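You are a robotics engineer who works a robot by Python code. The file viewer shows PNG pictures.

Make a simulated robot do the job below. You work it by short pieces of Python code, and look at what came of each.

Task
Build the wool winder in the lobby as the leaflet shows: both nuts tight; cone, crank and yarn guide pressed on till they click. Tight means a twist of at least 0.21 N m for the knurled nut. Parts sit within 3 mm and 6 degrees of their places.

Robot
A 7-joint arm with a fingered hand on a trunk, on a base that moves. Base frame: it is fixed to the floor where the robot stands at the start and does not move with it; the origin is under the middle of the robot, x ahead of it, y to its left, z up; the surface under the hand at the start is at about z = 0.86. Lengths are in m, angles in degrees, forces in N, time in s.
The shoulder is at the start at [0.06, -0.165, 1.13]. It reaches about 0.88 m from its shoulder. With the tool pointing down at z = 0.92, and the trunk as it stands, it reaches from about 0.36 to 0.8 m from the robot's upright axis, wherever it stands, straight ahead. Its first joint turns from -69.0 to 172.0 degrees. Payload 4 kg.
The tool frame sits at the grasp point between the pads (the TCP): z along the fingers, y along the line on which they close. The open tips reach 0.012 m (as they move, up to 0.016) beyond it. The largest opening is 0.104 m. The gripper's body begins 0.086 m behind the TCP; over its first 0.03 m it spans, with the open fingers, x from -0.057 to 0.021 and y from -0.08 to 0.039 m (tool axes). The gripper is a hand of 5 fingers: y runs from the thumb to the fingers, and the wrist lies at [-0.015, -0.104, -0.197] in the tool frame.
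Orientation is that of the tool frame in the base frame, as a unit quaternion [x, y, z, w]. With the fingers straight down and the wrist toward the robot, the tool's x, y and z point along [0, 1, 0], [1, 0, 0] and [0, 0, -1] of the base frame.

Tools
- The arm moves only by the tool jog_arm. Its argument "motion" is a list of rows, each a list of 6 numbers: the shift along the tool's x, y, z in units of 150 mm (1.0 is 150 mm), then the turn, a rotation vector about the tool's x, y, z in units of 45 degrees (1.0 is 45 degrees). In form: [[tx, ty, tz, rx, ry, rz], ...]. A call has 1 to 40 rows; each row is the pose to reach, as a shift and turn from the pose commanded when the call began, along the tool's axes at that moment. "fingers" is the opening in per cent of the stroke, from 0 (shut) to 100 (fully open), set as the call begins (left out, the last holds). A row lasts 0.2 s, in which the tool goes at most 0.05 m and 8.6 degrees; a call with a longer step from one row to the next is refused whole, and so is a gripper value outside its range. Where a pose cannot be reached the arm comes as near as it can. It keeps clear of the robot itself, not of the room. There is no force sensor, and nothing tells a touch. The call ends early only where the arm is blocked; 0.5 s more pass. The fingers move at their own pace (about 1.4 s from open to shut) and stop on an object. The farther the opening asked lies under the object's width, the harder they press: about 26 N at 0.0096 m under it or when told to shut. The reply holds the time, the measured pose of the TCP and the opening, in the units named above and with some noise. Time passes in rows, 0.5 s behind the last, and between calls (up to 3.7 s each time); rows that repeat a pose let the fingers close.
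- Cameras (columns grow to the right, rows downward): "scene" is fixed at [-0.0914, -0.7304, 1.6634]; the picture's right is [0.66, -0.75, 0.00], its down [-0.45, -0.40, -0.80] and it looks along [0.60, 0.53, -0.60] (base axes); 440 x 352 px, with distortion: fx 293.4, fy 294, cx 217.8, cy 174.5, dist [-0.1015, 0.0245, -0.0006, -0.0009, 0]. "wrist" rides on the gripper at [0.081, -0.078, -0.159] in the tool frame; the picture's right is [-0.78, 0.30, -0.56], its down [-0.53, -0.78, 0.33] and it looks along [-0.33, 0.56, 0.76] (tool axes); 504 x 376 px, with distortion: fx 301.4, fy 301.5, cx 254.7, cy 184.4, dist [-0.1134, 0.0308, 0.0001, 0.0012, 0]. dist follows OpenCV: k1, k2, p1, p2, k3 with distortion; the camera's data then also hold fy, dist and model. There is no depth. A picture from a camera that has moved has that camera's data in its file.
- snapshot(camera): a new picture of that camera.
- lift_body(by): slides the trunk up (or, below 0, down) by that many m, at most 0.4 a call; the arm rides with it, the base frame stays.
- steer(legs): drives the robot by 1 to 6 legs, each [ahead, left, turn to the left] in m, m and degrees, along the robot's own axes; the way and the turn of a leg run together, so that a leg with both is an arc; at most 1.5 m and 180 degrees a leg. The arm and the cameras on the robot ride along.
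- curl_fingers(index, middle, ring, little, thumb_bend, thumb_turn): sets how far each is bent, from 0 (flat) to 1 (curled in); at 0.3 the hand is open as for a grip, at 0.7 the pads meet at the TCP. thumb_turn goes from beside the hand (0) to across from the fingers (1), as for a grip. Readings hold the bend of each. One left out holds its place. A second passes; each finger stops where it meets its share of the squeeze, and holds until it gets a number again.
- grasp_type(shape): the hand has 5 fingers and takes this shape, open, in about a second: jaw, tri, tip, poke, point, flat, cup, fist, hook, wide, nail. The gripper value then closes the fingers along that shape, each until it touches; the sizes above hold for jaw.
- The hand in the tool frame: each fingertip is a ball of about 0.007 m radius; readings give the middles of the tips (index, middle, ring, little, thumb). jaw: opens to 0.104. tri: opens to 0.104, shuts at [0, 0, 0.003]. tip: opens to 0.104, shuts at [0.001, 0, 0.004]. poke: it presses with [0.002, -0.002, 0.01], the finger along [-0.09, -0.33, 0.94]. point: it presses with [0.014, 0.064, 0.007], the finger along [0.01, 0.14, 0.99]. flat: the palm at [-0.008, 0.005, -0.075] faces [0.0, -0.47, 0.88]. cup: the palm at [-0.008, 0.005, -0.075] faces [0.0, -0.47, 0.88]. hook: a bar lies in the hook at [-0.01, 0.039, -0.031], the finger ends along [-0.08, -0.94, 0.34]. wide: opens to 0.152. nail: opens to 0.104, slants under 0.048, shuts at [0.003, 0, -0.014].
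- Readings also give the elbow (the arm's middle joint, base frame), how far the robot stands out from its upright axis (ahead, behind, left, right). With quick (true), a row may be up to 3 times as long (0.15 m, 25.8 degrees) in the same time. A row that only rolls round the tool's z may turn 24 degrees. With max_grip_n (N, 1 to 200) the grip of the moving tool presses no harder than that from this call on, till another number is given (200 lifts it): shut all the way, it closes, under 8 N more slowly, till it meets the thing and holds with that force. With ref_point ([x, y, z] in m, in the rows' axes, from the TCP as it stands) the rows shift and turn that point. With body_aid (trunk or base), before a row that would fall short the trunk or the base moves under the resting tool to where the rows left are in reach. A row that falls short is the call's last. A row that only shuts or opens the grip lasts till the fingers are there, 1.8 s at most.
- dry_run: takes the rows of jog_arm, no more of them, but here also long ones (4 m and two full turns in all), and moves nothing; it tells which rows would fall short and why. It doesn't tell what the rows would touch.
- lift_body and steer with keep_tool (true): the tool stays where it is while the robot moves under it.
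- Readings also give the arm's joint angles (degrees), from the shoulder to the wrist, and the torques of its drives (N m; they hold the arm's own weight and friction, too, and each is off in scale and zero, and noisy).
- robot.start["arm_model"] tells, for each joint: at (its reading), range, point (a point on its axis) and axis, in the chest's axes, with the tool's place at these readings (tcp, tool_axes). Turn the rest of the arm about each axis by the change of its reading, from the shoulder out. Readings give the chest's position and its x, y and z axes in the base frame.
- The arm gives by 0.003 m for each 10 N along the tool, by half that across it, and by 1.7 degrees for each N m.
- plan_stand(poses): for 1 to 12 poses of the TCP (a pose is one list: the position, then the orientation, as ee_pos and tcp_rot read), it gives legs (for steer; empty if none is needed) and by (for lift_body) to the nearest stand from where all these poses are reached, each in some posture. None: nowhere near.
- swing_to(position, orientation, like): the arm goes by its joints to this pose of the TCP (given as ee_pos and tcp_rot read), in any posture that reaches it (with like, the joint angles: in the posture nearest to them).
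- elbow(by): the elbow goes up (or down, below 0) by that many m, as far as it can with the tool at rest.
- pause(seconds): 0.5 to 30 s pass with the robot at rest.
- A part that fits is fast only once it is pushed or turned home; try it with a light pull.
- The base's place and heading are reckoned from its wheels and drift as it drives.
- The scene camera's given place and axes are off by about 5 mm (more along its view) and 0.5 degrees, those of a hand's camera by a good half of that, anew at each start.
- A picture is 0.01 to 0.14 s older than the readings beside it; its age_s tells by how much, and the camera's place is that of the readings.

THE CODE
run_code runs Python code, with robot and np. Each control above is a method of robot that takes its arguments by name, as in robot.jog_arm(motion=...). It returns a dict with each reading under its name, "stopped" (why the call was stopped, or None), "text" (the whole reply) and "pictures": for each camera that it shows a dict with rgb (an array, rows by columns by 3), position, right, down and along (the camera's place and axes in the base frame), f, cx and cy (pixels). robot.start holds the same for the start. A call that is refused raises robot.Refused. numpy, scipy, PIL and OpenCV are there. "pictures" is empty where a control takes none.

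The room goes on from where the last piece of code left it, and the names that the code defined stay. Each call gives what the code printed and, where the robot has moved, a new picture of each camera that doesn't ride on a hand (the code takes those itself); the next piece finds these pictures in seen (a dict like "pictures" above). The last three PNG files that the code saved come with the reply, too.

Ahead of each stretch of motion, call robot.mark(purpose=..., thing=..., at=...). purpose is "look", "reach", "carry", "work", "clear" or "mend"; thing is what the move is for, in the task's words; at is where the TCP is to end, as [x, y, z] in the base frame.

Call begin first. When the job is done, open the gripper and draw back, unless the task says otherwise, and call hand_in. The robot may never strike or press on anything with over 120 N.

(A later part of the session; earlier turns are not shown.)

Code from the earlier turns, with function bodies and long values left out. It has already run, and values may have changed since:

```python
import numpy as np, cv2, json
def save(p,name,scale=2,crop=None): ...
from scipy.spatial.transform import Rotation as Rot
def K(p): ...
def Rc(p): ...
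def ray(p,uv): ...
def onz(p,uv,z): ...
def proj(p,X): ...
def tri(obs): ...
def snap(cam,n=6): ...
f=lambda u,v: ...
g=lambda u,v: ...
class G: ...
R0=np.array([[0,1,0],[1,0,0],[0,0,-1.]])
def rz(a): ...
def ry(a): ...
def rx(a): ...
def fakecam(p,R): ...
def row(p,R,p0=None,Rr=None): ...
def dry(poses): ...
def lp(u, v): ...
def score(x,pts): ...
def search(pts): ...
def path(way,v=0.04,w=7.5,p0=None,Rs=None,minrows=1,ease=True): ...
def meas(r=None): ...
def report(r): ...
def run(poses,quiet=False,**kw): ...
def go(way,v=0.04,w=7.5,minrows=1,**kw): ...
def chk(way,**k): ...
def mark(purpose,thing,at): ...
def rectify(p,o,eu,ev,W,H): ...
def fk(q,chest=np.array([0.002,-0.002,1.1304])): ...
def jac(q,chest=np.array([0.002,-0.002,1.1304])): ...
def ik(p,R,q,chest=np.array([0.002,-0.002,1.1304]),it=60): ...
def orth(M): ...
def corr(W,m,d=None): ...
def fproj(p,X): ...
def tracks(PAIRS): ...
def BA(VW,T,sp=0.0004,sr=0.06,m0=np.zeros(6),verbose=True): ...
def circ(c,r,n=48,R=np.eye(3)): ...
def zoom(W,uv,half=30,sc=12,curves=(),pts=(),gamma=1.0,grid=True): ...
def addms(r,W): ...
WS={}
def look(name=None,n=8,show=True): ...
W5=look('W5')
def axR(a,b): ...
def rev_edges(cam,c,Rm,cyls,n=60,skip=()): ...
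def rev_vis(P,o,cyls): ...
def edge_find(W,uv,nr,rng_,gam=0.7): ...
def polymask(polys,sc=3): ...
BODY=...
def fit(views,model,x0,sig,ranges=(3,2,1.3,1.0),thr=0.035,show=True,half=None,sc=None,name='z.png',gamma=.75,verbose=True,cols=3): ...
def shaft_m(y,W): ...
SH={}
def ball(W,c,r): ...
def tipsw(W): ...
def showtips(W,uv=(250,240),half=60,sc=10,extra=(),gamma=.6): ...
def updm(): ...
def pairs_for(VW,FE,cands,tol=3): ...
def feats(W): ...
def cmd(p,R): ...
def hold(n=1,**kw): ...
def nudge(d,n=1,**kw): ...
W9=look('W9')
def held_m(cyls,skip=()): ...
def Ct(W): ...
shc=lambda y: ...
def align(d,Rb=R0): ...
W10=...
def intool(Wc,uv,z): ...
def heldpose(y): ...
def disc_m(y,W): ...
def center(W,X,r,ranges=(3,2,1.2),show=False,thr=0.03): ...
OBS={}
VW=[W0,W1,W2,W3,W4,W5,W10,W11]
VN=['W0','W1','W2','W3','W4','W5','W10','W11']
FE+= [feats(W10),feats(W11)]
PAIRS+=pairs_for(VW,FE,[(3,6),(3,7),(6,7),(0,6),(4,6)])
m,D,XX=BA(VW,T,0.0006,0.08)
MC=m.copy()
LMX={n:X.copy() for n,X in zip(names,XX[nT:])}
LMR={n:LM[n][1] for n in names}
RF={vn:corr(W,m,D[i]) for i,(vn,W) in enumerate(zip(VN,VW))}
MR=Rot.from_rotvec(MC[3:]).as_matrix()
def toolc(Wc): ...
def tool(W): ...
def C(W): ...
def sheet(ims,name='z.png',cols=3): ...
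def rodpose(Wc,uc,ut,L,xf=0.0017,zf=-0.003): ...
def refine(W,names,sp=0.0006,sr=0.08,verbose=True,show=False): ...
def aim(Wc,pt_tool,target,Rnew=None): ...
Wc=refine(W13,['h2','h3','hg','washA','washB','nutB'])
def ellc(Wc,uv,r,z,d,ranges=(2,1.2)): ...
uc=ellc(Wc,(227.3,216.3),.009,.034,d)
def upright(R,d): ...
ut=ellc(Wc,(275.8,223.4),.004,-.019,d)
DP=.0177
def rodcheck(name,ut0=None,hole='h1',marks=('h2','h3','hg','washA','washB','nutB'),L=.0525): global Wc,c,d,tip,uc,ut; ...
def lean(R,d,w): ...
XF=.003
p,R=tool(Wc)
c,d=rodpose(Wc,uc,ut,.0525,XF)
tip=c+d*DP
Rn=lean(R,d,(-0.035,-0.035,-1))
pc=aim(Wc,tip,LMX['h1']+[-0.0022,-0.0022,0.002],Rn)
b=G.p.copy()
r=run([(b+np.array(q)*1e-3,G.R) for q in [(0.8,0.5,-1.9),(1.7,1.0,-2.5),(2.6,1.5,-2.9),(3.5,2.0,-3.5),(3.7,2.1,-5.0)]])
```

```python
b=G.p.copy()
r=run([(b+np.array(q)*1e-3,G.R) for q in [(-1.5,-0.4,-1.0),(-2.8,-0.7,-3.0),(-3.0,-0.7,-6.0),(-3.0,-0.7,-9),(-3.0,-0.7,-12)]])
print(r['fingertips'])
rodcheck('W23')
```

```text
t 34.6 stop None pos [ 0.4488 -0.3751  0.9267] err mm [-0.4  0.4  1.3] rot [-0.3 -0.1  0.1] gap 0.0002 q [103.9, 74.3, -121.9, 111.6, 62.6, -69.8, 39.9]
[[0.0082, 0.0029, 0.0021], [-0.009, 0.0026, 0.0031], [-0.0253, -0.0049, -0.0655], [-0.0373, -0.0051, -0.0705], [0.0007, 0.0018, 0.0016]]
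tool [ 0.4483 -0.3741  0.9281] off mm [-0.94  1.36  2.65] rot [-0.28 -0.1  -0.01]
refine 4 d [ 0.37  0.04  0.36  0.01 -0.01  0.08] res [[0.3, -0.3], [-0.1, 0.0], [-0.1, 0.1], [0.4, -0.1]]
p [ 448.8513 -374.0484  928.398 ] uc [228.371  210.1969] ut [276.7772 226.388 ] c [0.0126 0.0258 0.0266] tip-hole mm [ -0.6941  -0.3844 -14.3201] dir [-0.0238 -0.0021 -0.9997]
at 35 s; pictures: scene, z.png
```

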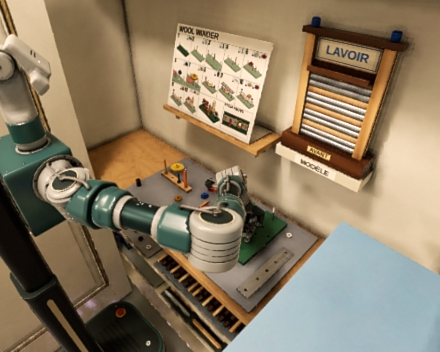

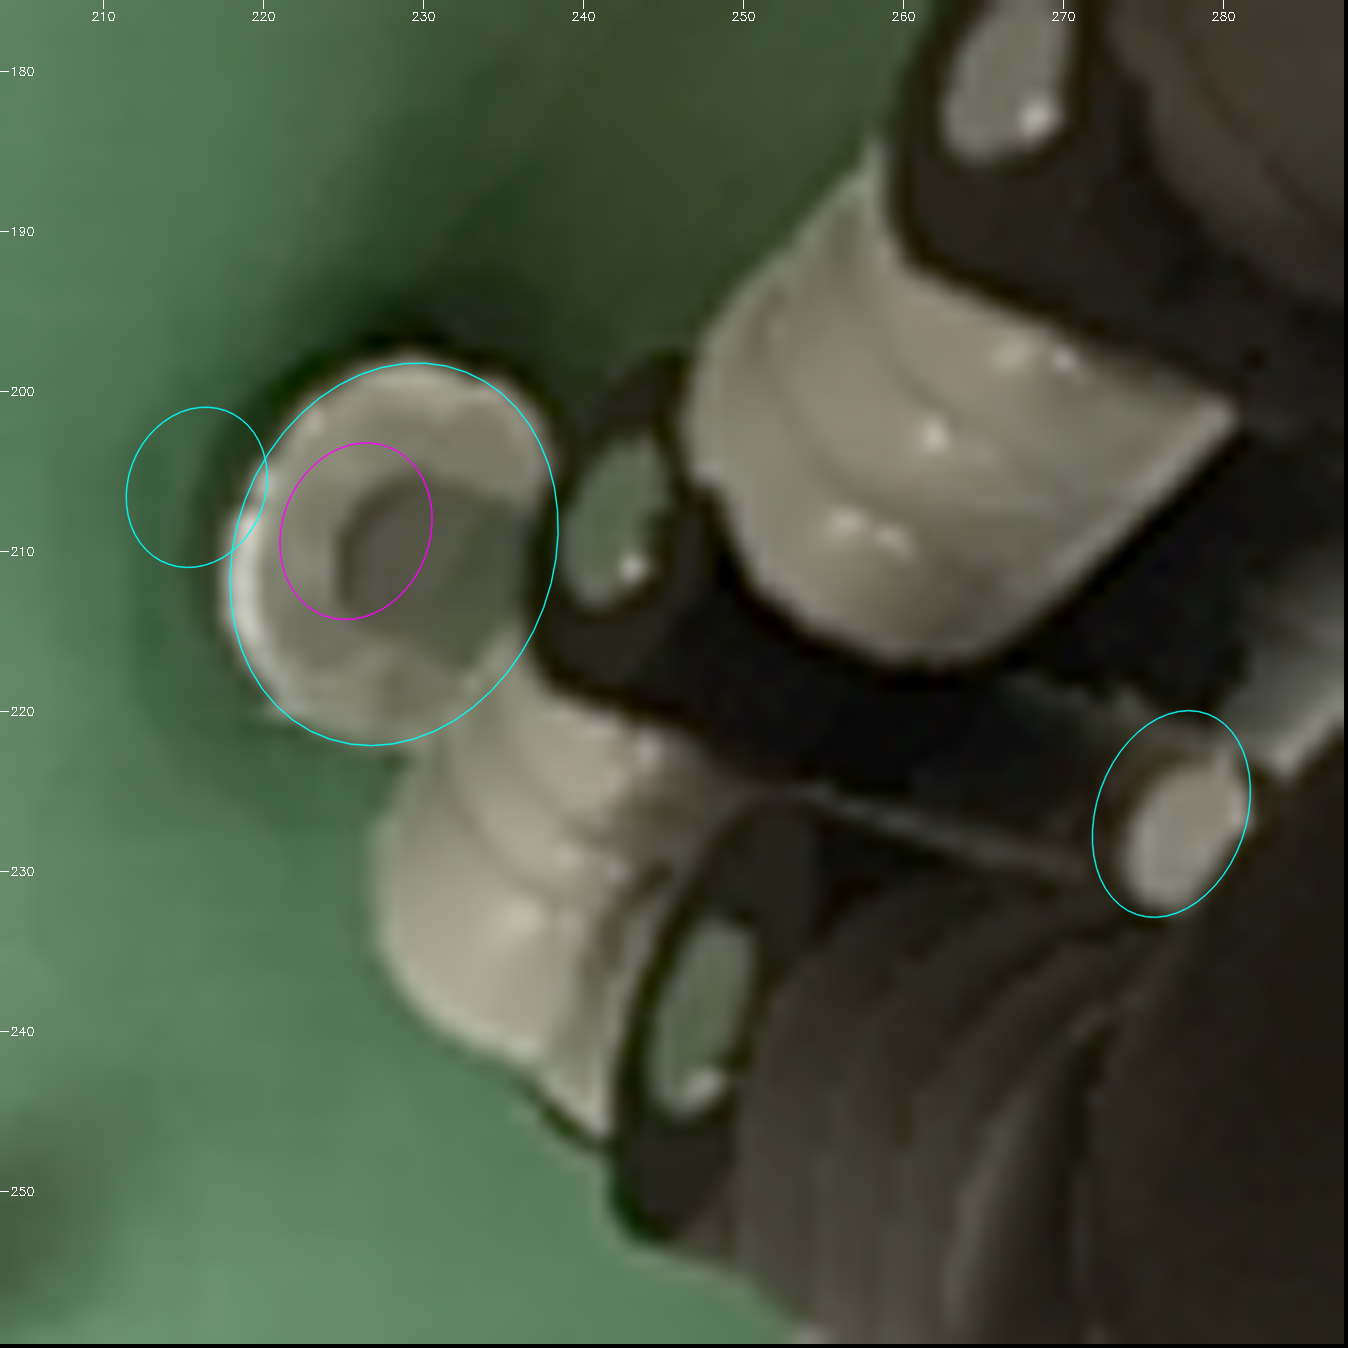

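```python
p,R=tool(Wc); piv=c+d*((-0.007-c[2])/d[2]); print(piv,d)
dn=np.array([0,d[1],d[2]]); dn/=np.linalg.norm(dn)
Rn=align(dn); print(np.degrees(Rot.from_matrix(Rn@R.T).as_rotvec()))
pw=np.r_[LMX['h1'][:2],(p+R@piv)[2]-0.0005]; print(p+R@piv,pw)
def arc(Wc,piv,pw,Rn,n):
    p,R=tool(Wc); p0=p+R@piv; out=[]
    for k in range(1,n+1):
        t=k/n; Rk=Rot.from_rotvec(t*Rot.from_matrix(Rn@R.T).as_rotvec()).as_matrix()@R
        out.append(aim(Wc,piv,p0+(pw-p0)*t,Rk))
    return out
mark('clear','steel shaft',(0.46,-0.37,0.99))
r=run(arc(Wc,piv,pw,Rn,4))
print(r['fingertips'])
W=look('W24',show=False); W['mask']=W10['mask']; Wc=refine(W,['h2','h3','hg','washA','washB','nutB']); p,R=tool(Wc)
H=LMX['h1']; print(R.T@(H+[0,0,.004]-p),R.T@(H+[0,0,.0565]-p))
sheet([zoom(Wc,(246,228),48,14,[circ(H+[0,0,.004],.009),circ(H+[0,0,.0565],.004)],gamma=.6)])
```

```text
[ 0.0017  0.0131 -0.007 ] [0.2919 0.3391 0.8943]
[17.0597 -1.0024 -2.5541]
[ 0.4635 -0.3713  0.9294] [ 0.4628 -0.371   0.9289]
t 35.7 stop None pos [ 0.4491 -0.3749  0.9249] err mm [ 0.6 -0.8  0.9] rot [-0.2 -0.1 -0.1] gap 0.0002 q [102.5, 80.6, -118.6, 106.0, 79.3, -59.4, 28.5]
[[0.0082, 0.0029, 0.0021], [-0.009, 0.0026, 0.0031], [-0.0253, -0.0049, -0.0655], [-0.0373, -0.0051, -0.0705], [0.0007, 0.0018, 0.0016]]
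tool [ 0.4494 -0.3738  0.9252] off mm [0.82 0.35 1.18] rot [-0.24  0.04  0.05]
refine 4 d [-0.5   0.25  0.75  0.01 -0.02  0.09] res [[0.0, 0.0], [0.1, 0.1], [-0.1, 0.0], [-0.0, -0.2]]
[0.0024 0.0248 0.0263] [ 0.0025  0.0061 -0.0227]
at 36 s; pictures: scene, z.png
```

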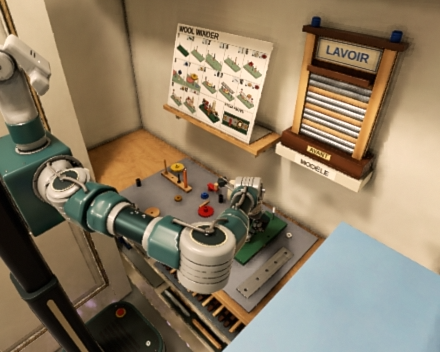

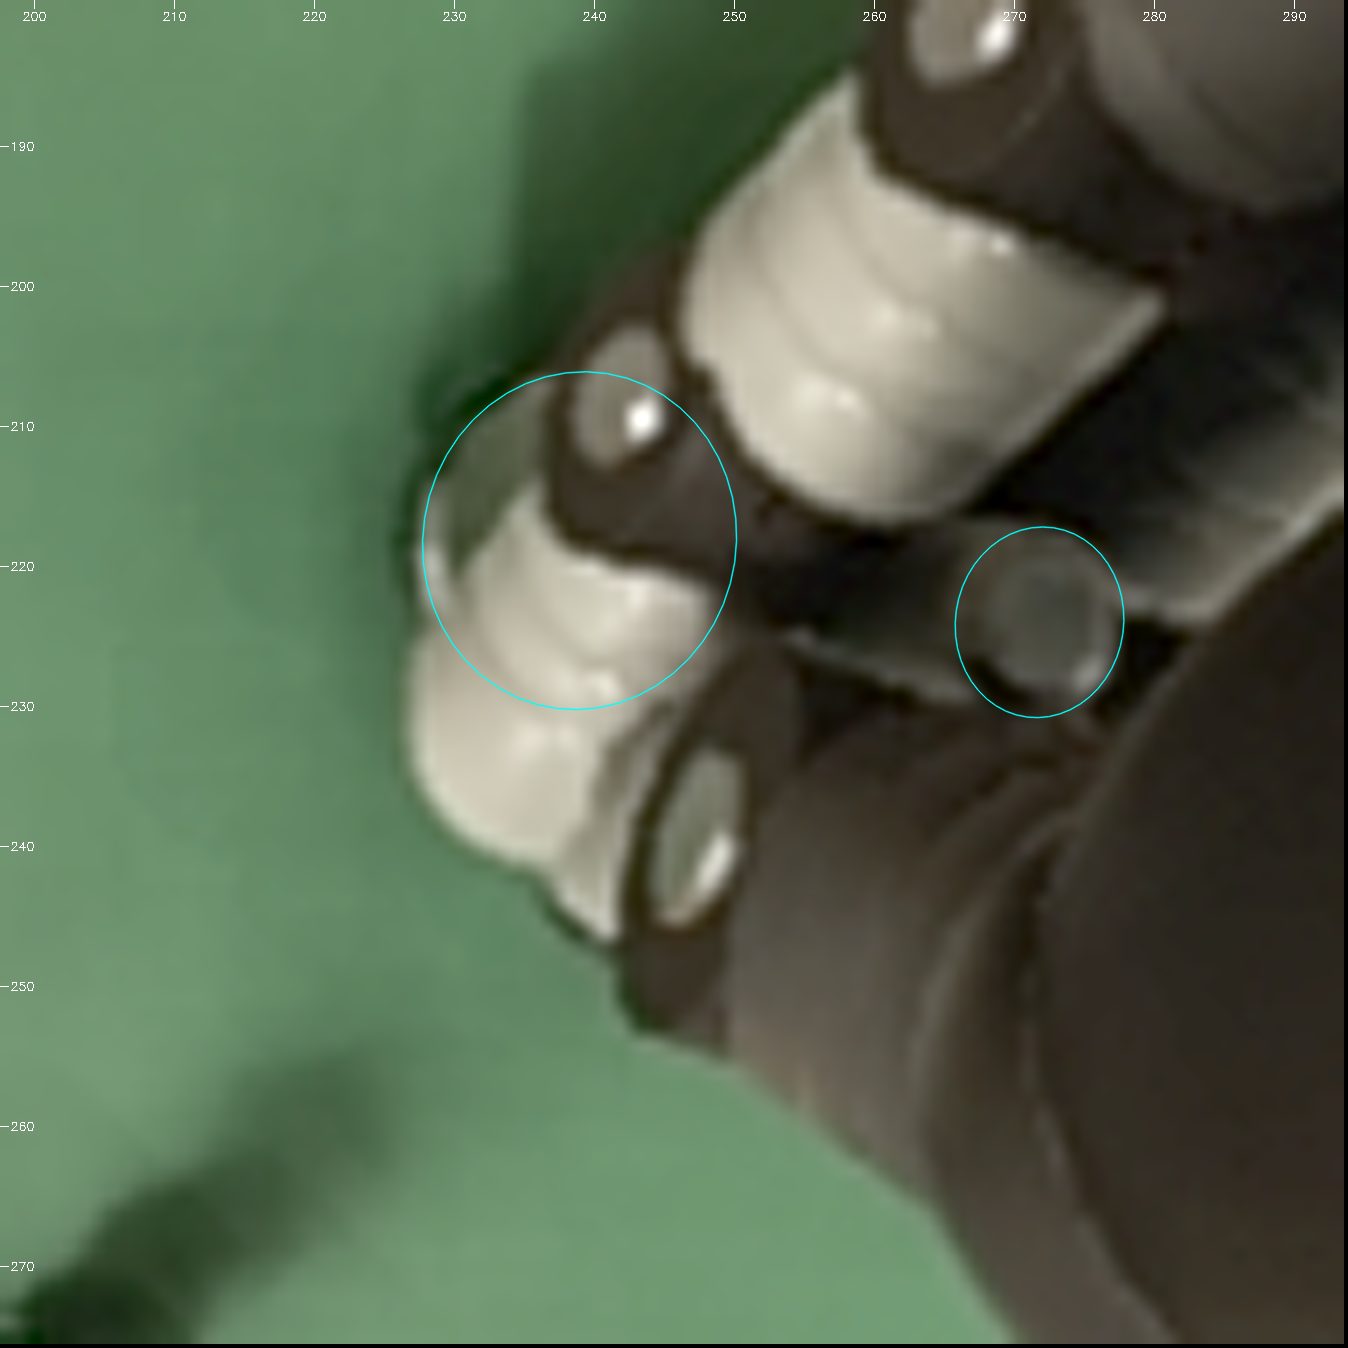

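```python
print(tri([(RF['W10'],f(482,826)),(RF['W11'],f(592,858)),(RF['W3'],f(801,1040))]))
r=run([(G.p+[0.005,0,0],G.R),(G.p+[0.011,0,0.001],G.R)],fingers=27)
print(r['fingertips'])
W=look('W25'); W['mask']=W5['mask']; Wc=refine(W,['h2','h3','hg','washA','washB','nutB']); p,R=tool(Wc)
print(R.T@(H+[0,0,.004]-p),R.T@(H+[0,0,.0565]-p))
sheet([zoom(Wc,(246,228),48,14,[circ(H+[0,0,.004],.009),circ(H+[0,0,.0565],.004)],gamma=.6)])
```

```text
(array([ 0.409 , -0.3694,  0.9428]), [[0.0, 0.5], [-0.2, -0.2], [0.1, -0.2]])
t 36.5 stop None pos [ 0.4567 -0.3719  0.9255] err mm [-2.8  2.2  0.5] rot [-0.   0.2 -0. ] gap 0.0006 q [102.0, 78.9, -118.3, 104.1, 80.4, -59.1, 28.1]
[[0.0085, 0.0057, 0.003], [-0.0083, 0.004, 0.0021], [-0.0253, -0.0049, -0.0655], [-0.0373, -0.0051, -0.0705], [0.0, -0.003, 0.0021]]
tool [ 0.4573 -0.3722  0.9261] off mm [-2.25  1.9   1.09] rot [-0.12  0.25  0.02]
refine 4 d [-0.03 -0.03 -0.56  0.   -0.01  0.06] res [[-0.1, 0.0], [0.1, -0.0], [-0.0, 0.2], [-0.0, -0.2]]
[0.0012 0.017  0.0288] [ 0.0013 -0.0019 -0.0201]
at 37 s; pictures: scene, w.png, z.png
```

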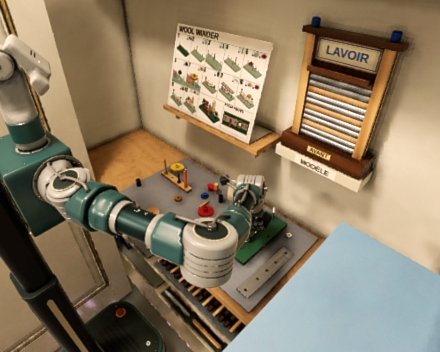

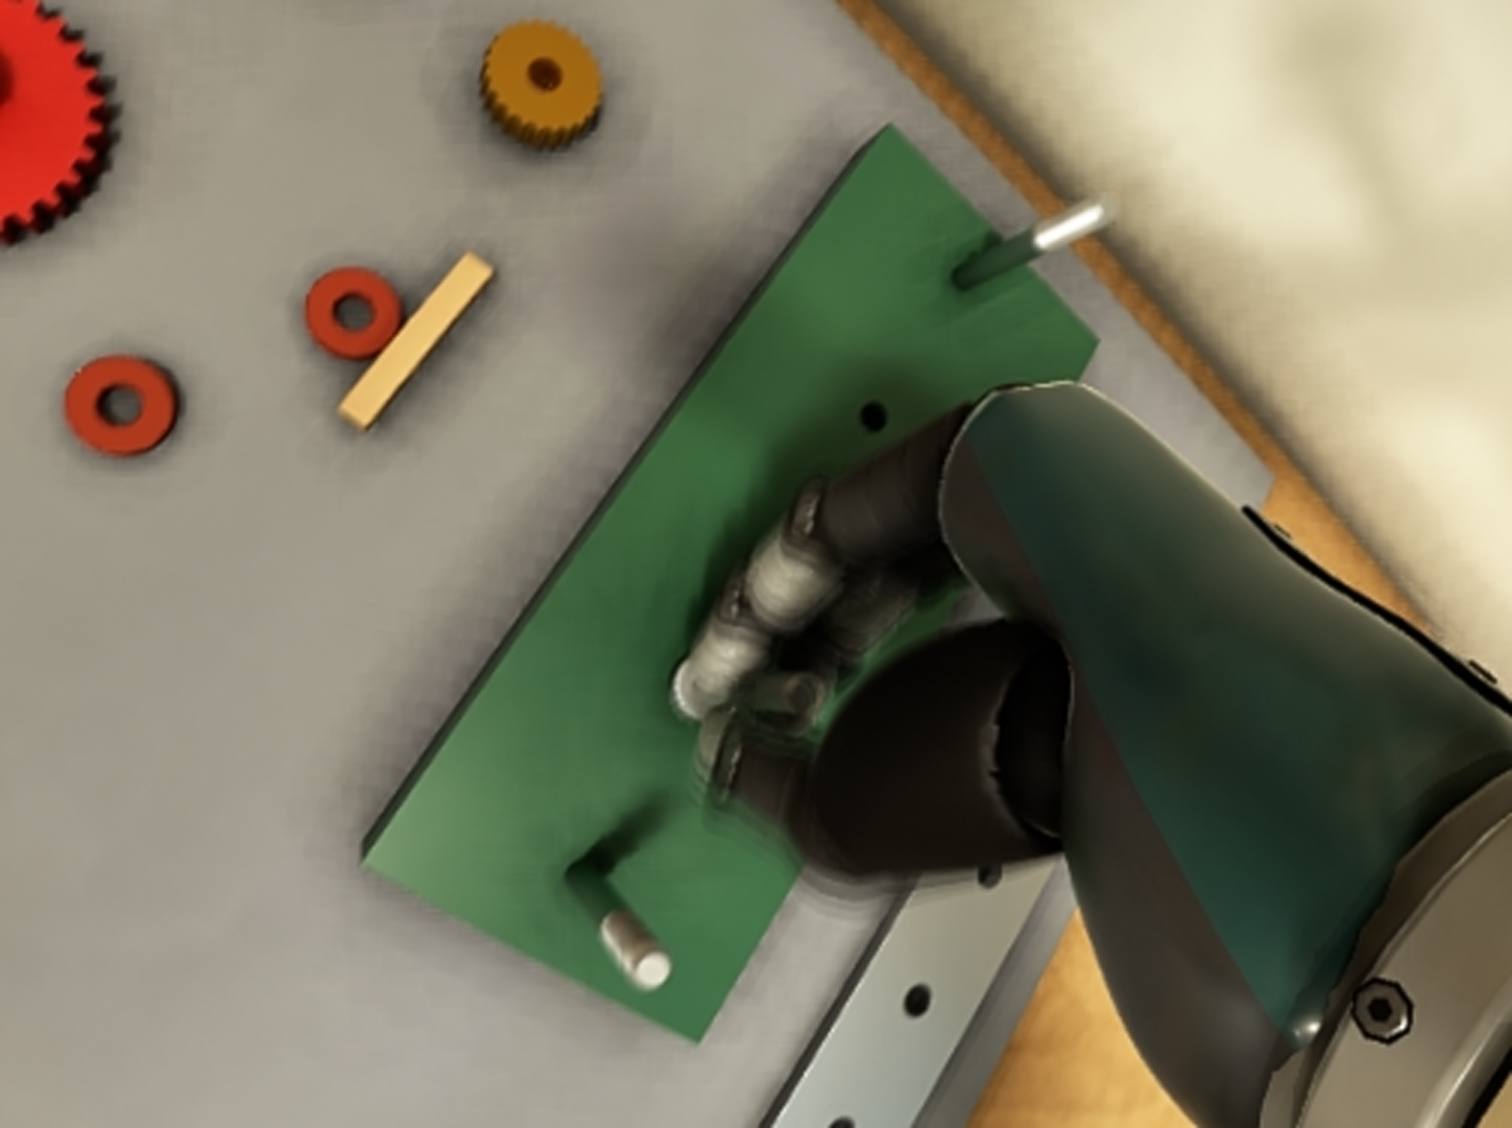

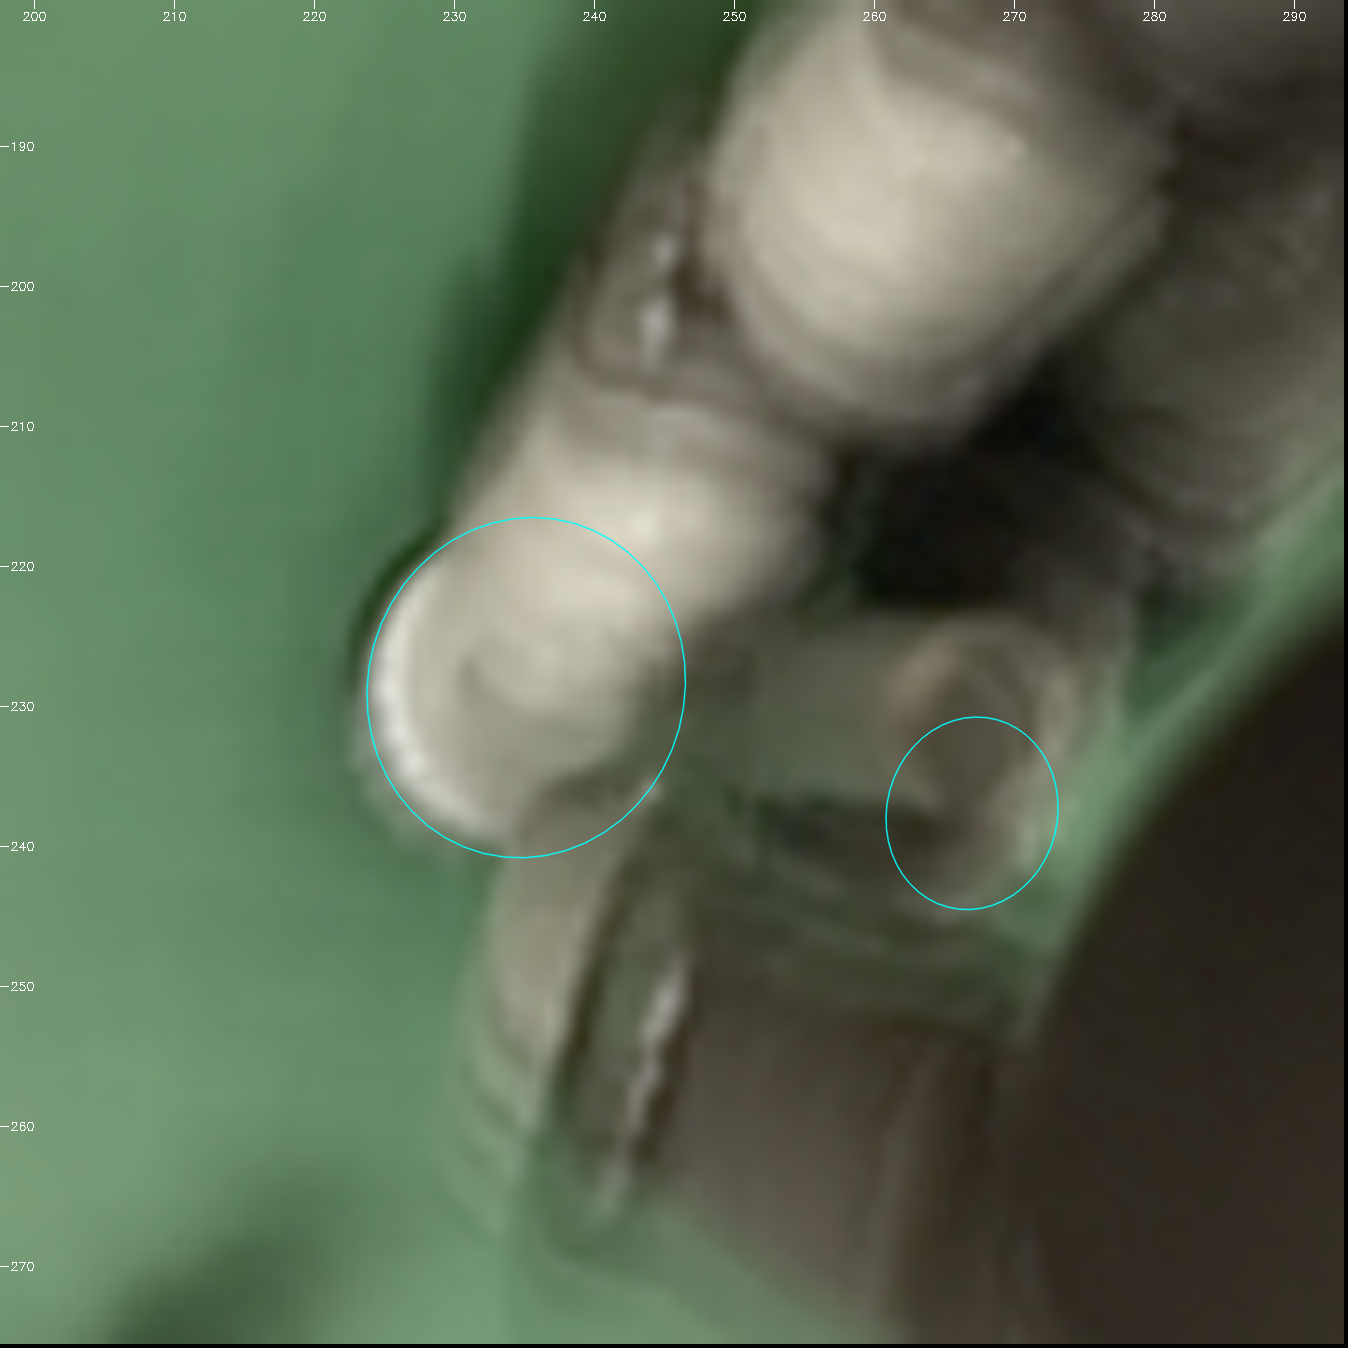

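```python
W=look('W26'); W['mask']=W5['mask']; Wc=refine(W,['h2','h3','hg','washA','washB','nutB']); p,R=tool(Wc)
sheet([zoom(Wc,(246,228),48,14,[circ(H+[0,0,.004],.009),circ(H+[0,0,.0565],.004)],gamma=.6)])
```

```text
tool [ 0.4594 -0.3725  0.9266] off mm [-0.15  1.65  1.59] rot [-0.11  0.08  0.1 ]
refine 4 d [ 0.03  0.28 -0.27  0.05 -0.02  0.04] res [[-0.2, 0.1], [0.0, 0.3], [0.1, -0.1], [0.0, -0.2]]
at 37 s; pictures: w.png, z.png
```

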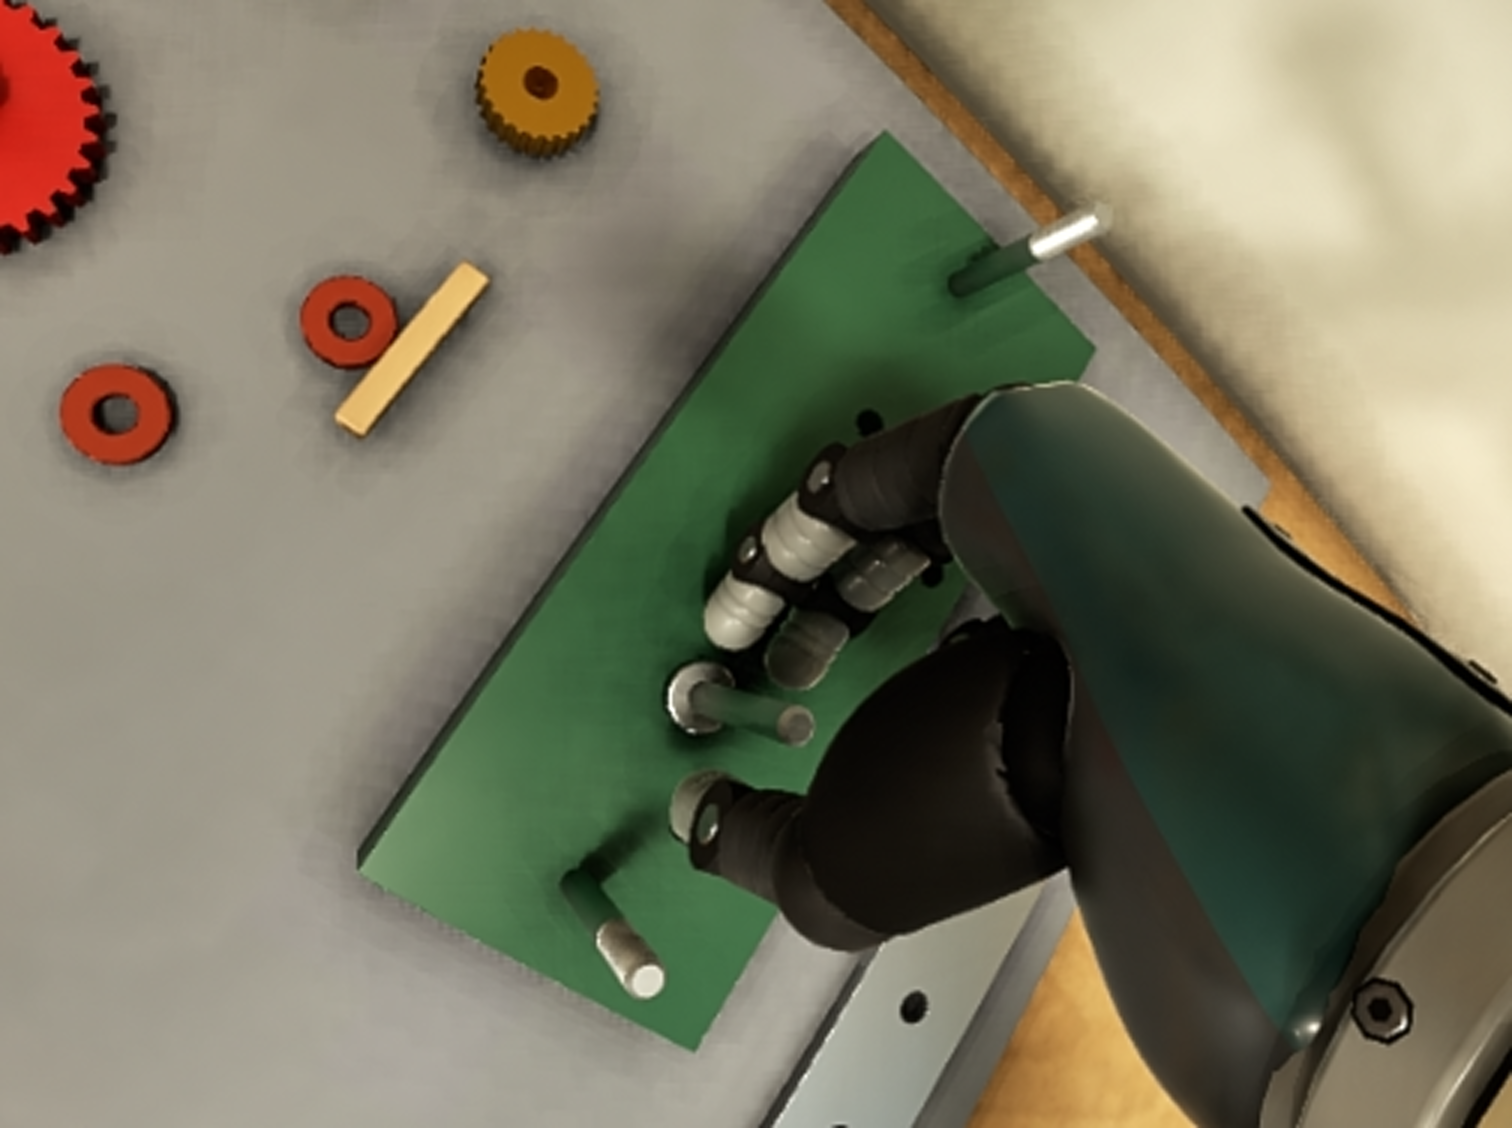

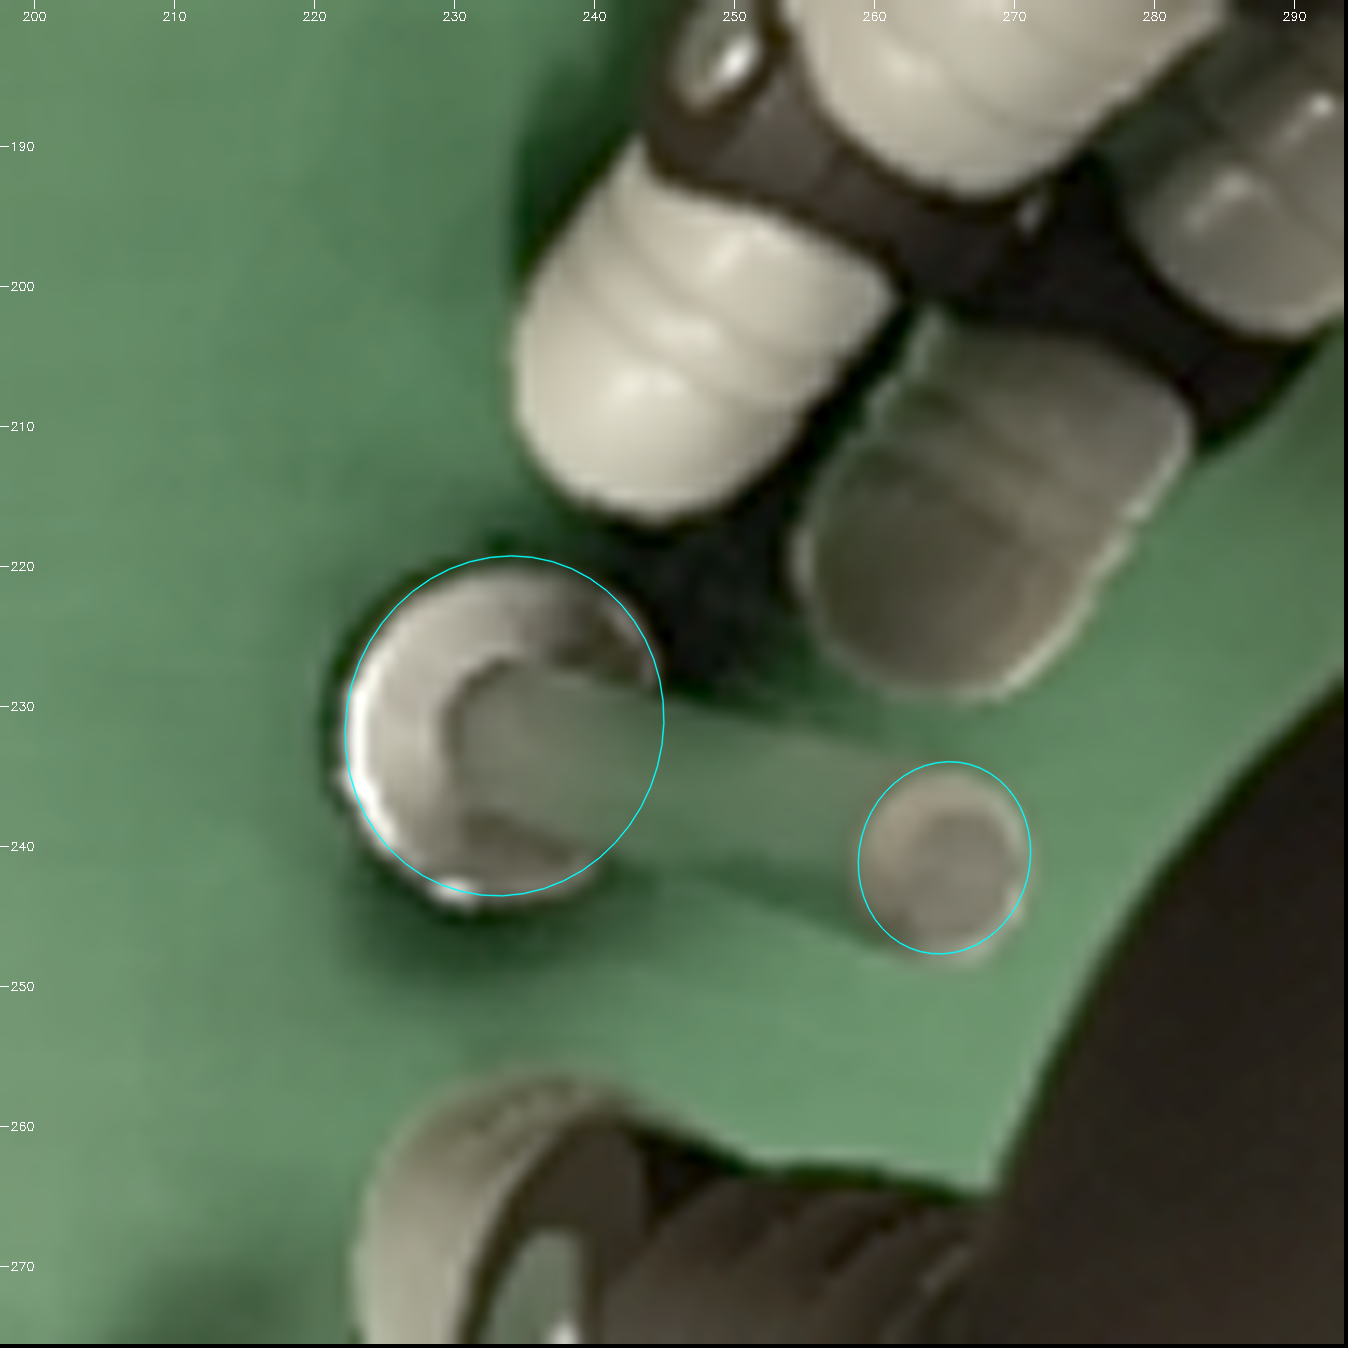

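```python
G.off=np.array([-0.0005,0.0018,0.0012]); G.rfix=Rot.from_rotvec(np.radians([-0.18,-0.02,0.12])).as_matrix()
RB=rz(42)@R0
mark('clear','steel shaft',(0.46,-0.37,0.99))
way=[(G.p+[0.001,0,0.035],G.R),cmd((0.462,-0.33,1.01),rz(5)@ry(10)@R0),cmd((0.47,-0.15,1.04),rz(25)@R0),cmd((0.505,0.02,1.04),RB)]
r=chk(way)
if 'every row is in reach' in r['text']:
    ps=path(way); mark('reach','black shaft',(0.528,0.038,0.916)); r=run(ps)
    r=robot.grasp_type(shape='tip'); G.last=r; print(r['fingertips'],r['bend'])
    W=look('W27',n=5)
```

```text
13 every row is in reach

t 39.9 stop None pos [0.5056 0.0175 1.0384] err mm [ 0.1 -0.7 -0.4] rot [-0.3  0.   0.1] gap 0.0293 q [105.5, 37.8, -106.7, 115.0, 72.6, -49.2, 44.4]
[[0.0006, 0.0585, 0.0017], [-0.0091, -0.0034, -0.0428], [-0.0253, -0.0066, -0.0549], [-0.0353, -0.0084, -0.0611], [-0.0005, -0.0591, 0.0016]] [0.3, 0.91, 0.95, 0.96, 0.35, 0.98]
tool [0.5064 0.0181 1.0376] off mm [ 0.87 -0.11 -1.2 ] rot [-0.33 -0.01 -0.04]
at 41 s; pictures: scene, w.png
```

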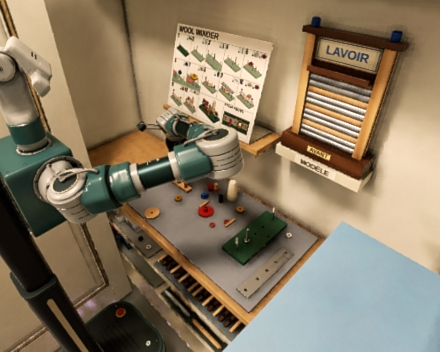

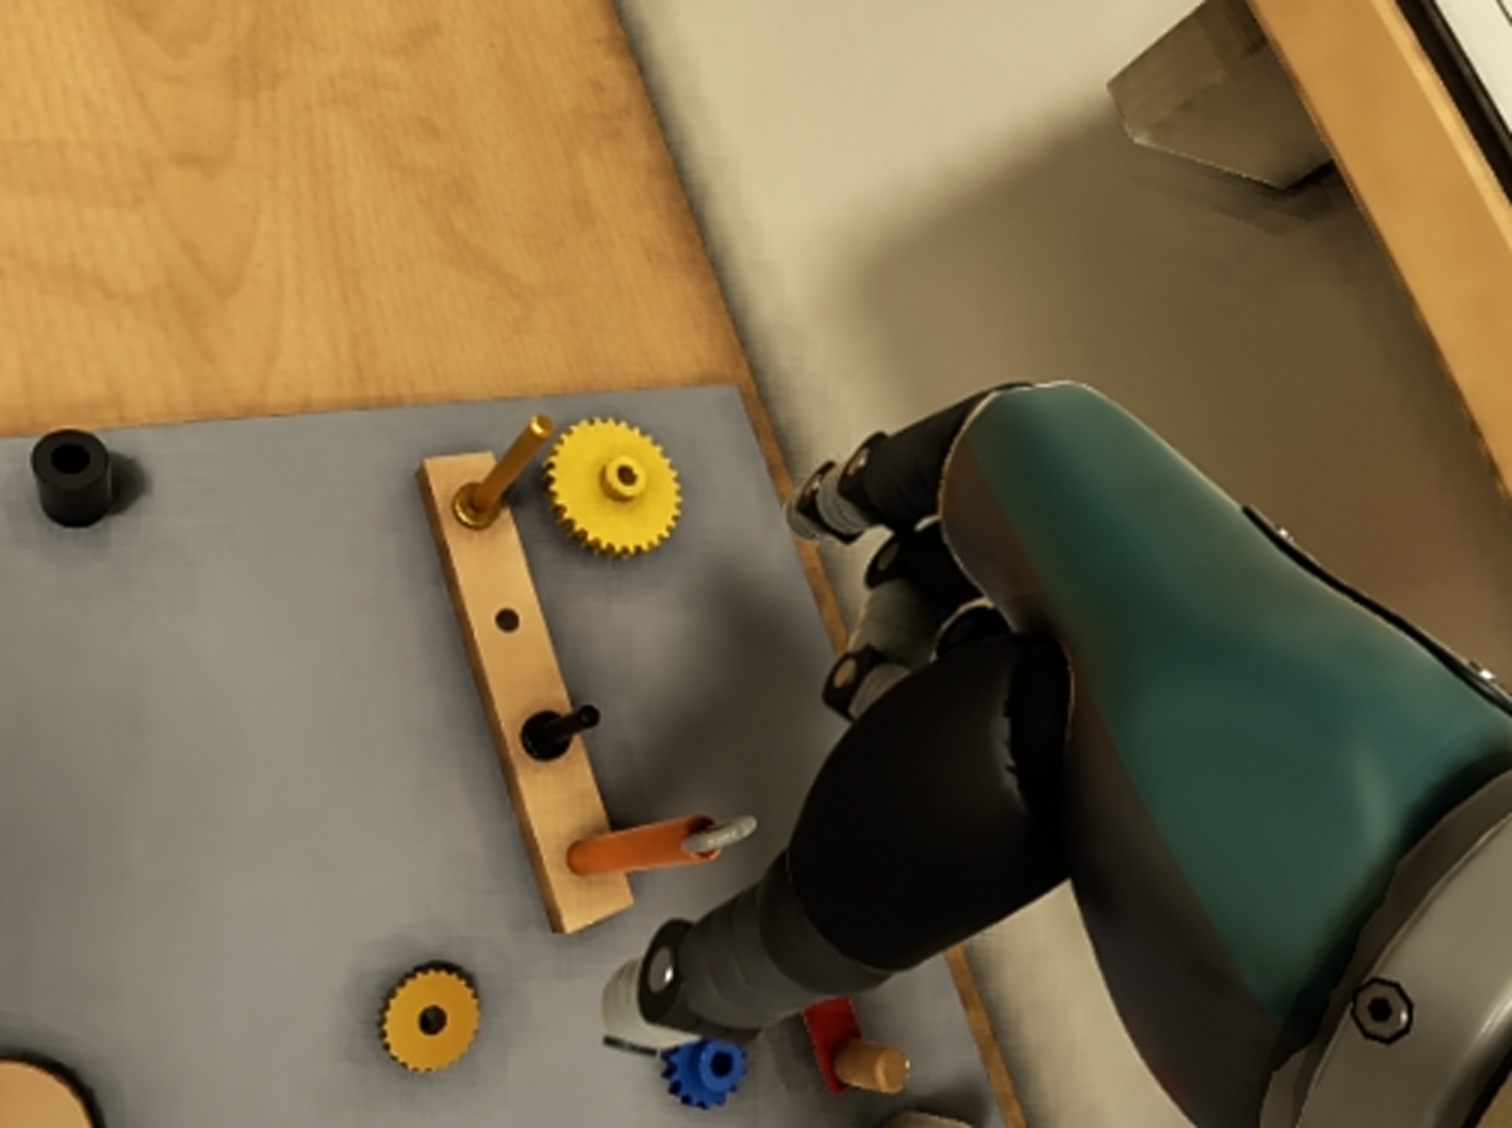

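```python
W27=WS['W27']; W27['mask']=polymask([BODY,[(785,510),(830,460),(980,390),(980,640),(850,720),(820,690),(860,560)],[(600,990),(670,915),(790,850),(900,965),(750,1035),(650,1058),(603,1045)]])
M_TIP=W27['mask']
W9['mask']=W10['mask']; W26=WS['W26']; W22=WS['W22']
LMX['rackh']=np.array([0.5309,0.0834,0.8845]); LMR['rackh']=.0043
def addobs(vn,W,ns,ranges=(4,2,1.2)):
    ims=[]
    for n in ns:
        u,y=center(W,LMX[n],LMR[n],ranges=ranges,show=True); OBS[n,vn]=u; im=cv2.resize(G.ims[0],(230,230)); cv2.putText(im,n+' '+vn,(20,220),0,.6,(255,255,0),1); ims.append(im)
        print(n,vn,(u-fproj(C(W),LMX[n])[0]).round(1),round(y['r']*1e3,2),end='; ')
    VW.append(W);VN.append(vn); return ims
ims=addobs('W27',W27,['yel','nutA','blue','rackh'])+addobs('W9',W9,['yel','blue','rackh'])+addobs('W26',W26,['washA','washB','nutB'])+addobs('W22',W22,['h3','washA','washB','nutB'])
sheet(ims,cols=7)
FE+=[feats(W) for W in VW[len(FE):]]
PAIRS+=pairs_for(VW,FE,[(8,0),(8,4),(8,5),(9,5),(9,4),(8,9),(10,7),(11,7),(10,11)])
def runBA():
    T=tracks(PAIRS); nT=len(T); names=[n for n in LMX if sum(a==n for a,b in OBS)>1]
    for n in names: T.append([(VN.index(vn),u[0],u[1]) for (a,vn),u in OBS.items() if a==n])
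    m,D,XX=BA(VW,T,0.0006,0.06)
    return m,D,dict(zip(names,XX[nT:]))
m,D,LX=runBA()
for n in LX: print(n,LX[n],((LX[n]-LMX[n])*1e3).round(1))
print(fproj(corr(W5,m),tipsw(W5)[[0,1,4]]))
```

```text
yel W27 [-0.7  0.6] 4.36; nutA W27 [-0.7  1.5] 4.25; blue W27 [-0.5  1.4] 4.41; rackh W27 [-1.   1.7] 4.35; yel W9 [ 0.9 -0.5] 4.61; blue W9 [ 0.6 -0.9] 4.37; rackh W9 [ 0.2 -0.3] 4.54; washA W26 [0.1 0.5] 11.51; washB W26 [0.4 0.5] 11.45; nutB W26 [0.6 0.6] 4.31; h3 W22 [-0.3 -0.7] 4.09; washA W22 [ 0.9 -0.3] 11.35; washB W22 [ 0.1 -0.2] 11.49; Traceback (most recent call last):
  File "code53", line 12, in <module>
    ims=addobs('W27',W27,['yel','nutA','blue','rackh'])+addobs('W9',W9,['yel','blue','rackh'])+addobs('W26',W26,['washA','washB','nutB'])+addobs('W22',W22,['h3','washA','washB','nutB'])
                                                                                                                                          ~~~~~~^^^^^^^^^^^^^^^^^^^^^^^^^^^^^^^^^^^^^^^^^
  File "code53", line 9, in addobs
    u,y=center(W,LMX[n],LMR[n],ranges=ranges,show=True); OBS[n,vn]=u; im=cv2.resize(G.ims[0],(230,230)); cv2.putText(im,n+' '+vn,(20,220),0,.6,(255,255,0),1); ims.append(im)
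                                                                                    ~~~~~^^^
IndexError: list index out of range
at 41 s; pictures: none, as the robot has not moved
```

```python
OBS.pop(('nutB','W22'),None); VW.append(W22); VN.append('W22'); print(VN)
FE+=[feats(W) for W in VW[len(FE):]]
PAIRS+=pairs_for(VW,FE,[(8,0),(8,4),(8,5),(9,5),(9,4),(8,9),(10,7),(11,7),(10,11)])
def runBA():
    T=tracks(PAIRS); nT=len(T); names=[n for n in LMX if sum(a==n for a,b in OBS)>1]
    for n in names: T.append([(VN.index(vn),u[0],u[1]) for (a,vn),u in OBS.items() if a==n])
    m,D,XX=BA(VW,T,0.0006,0.06)
    return m,D,dict(zip(names,XX[nT:]))
m,D,LX=runBA()
for n in LX: print(n,LX[n],((LX[n]-LMX[n])*1e3).round(1))
print(fproj(corr(W5,m),tipsw(W5)[[0,1,4]]))
```

```text
['W0', 'W1', 'W2', 'W3', 'W4', 'W5', 'W10', 'W11', 'W27', 'W9', 'W26', 'W22']
(8, 0, 27) (8, 4, 41) (8, 5, 18) (9, 5, 105) (9, 4, 13) (8, 9, 18) (10, 7, 69) (11, 7, 43) (10, 11, 35) cost 2393.6760642416884 3230 mount mm [1.3147 0.1982 0.9605] deg [ 0.0699  0.0115 -0.1185] sd [0.7984 0.6045 0.7366 0.0906 0.0632 0.058 ]
[[-0.    0.09  0.25  0.05 -0.02  0.02]
 [-0.01  0.23  0.38 -0.01  0.    0.02]
 [ 0.07 -0.07 -0.47  0.02 -0.    0.01]
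 [ 0.07 -0.27  0.49 -0.01 -0.09 -0.04]
 [ 0.05 -0.53 -0.5  -0.09  0.09 -0.  ]
 [ 0.72  0.01 -0.26  0.02  0.07  0.02]
 [-0.2   0.49  0.19 -0.02  0.05 -0.01]
 [ 0.15 -0.03 -0.17 -0.01 -0.03  0.02]
 [-0.16  0.29  0.31  0.02 -0.03 -0.03]
 [-0.69 -0.05 -0.25 -0.01 -0.02  0.01]
 [ 0.3  -0.16 -0.66  0.09 -0.06  0.05]
 [-0.28  0.    0.69 -0.04  0.03 -0.06]]
h1 [ 0.4634 -0.3735  0.8874] [ 0.6 -2.5 -1.1]
h2 [ 0.5073 -0.3759  0.888 ] [ 0.5 -2.3 -0.5]
h3 [ 0.5513 -0.3786  0.888 ] [ 0.6 -2.3 -0.5]
hg [ 0.5274 -0.4177  0.887 ] [ 1.  -2.9 -1.5]
washA [ 0.4494 -0.2269  0.8724] [ 0.5 -2.2 -0.5]
washB [ 0.4964 -0.255   0.8725] [ 0.5 -2.2 -0.7]
nutB [ 0.5723 -0.2575  0.8842] [ 0.8 -2.2 -1.2]
nutA [ 0.459  -0.0344  0.8846] [ 0.6 -2.  -0.8]
blue [ 0.5448 -0.0978  0.8865] [ 0.6 -2.  -0.2]
yel [0.5968 0.1233 0.8944] [-0.6 -2.   1.6]
rackh [0.5312 0.0812 0.8835] [ 0.3 -2.2 -1. ]
[[245.0268 208.7056]
 [264.1266 219.0038]
 [233.2549 276.554 ]]
at 41 s; pictures: none, as the robot has not moved
```

```python
def adopt(m,D,LX):
    global MC,MR,RF
    MC=m.copy(); MR=Rot.from_rotvec(MC[3:]).as_matrix()
    RF={vn:corr(W,m,D[i]) for i,(vn,W) in enumerate(zip(VN,VW))}
    for W in RF.values(): W['isC']=True
    LMX.update(LX)
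adopt(m,D,LX)
ZB=0.8877
for n in ('h1','h2','h3','hg'):
    Xs=[onz(RF[vn],OBS[n,vn],ZB) for vn in ('W10','W11','W22') if (n,vn) in OBS]; LMX[n]=np.mean(Xs,0); print(n,np.array(Xs).round(5).tolist())
VV=[RF[k] for k in ('W0','W3','W4','W5','W9','W27')]
ims=[]
for n in ('black','brass'):
    SH[n]=fit(VV,shaft_m,dict(SH[n],a=0,b=0,z=0.8835,hc=.004,y=SH[n]['y']-0.002,L=SH[n]['z']+SH[n]['L']-0.8845),dict(x=.003,y=.003,z=.0005,rc=.001,r=.0005,L=.004),name=None); ims+=G.ims[-2:]
guide_m=lambda y,W:[((y['x'],y['y'],y['z']),axR(y['a'],y['b']),[(y['r'],0,y['r'],y['L'])],())]
GD=fit([RF[k] for k in ('W0','W3','W4','W27')],guide_m,dict(x=.5245,y=-.009,z=.8835,a=0,b=0,r=.0065,L=.085),dict(x=.003,y=.003,z=.0005,r=.001,L=.005),name=None); ims+=G.ims[1:2]+G.ims[-1:]
sheet(ims)
print(tri([(RF['W3'],f(207,329)),(RF['W27'],f(755,824))]))
```

```text
h1 [[0.46337, -0.37342, 0.8877], [0.46337, -0.37337, 0.8877]]
h2 [[0.50736, -0.3761, 0.8877], [0.50758, -0.37605, 0.8877]]
h3 [[0.55132, -0.37869, 0.8877], [0.55139, -0.37872, 0.8877], [0.55166, -0.3789, 0.8877]]
hg [[0.52712, -0.41746, 0.8877]]
x=528.39(0.05) y=36.17(0.03) z=883.86(0.15) rc=8.74(0.03) r=3.59(0.05) L=40.25(0.22) n [174, 166, 127, 0, 104, 172] rms 0.37
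x=534.36(0.06) y=126.08(0.03) z=883.40(0.17) rc=9.09(0.04) r=4.00(0.03) L=70.61(0.17) n [134, 0, 169, 156, 156, 168] rms 0.43
x=525.68(0.11) y=-8.78(0.06) z=884.13(0.31) r=6.54(0.05) L=83.05(0.34) n [81, 88, 89, 79] rms 0.44
(array([ 0.5307, -0.0096,  0.9872]), [[0.4, -0.9], [-1.1, 0.7]])
at 41 s; pictures: z.png
```

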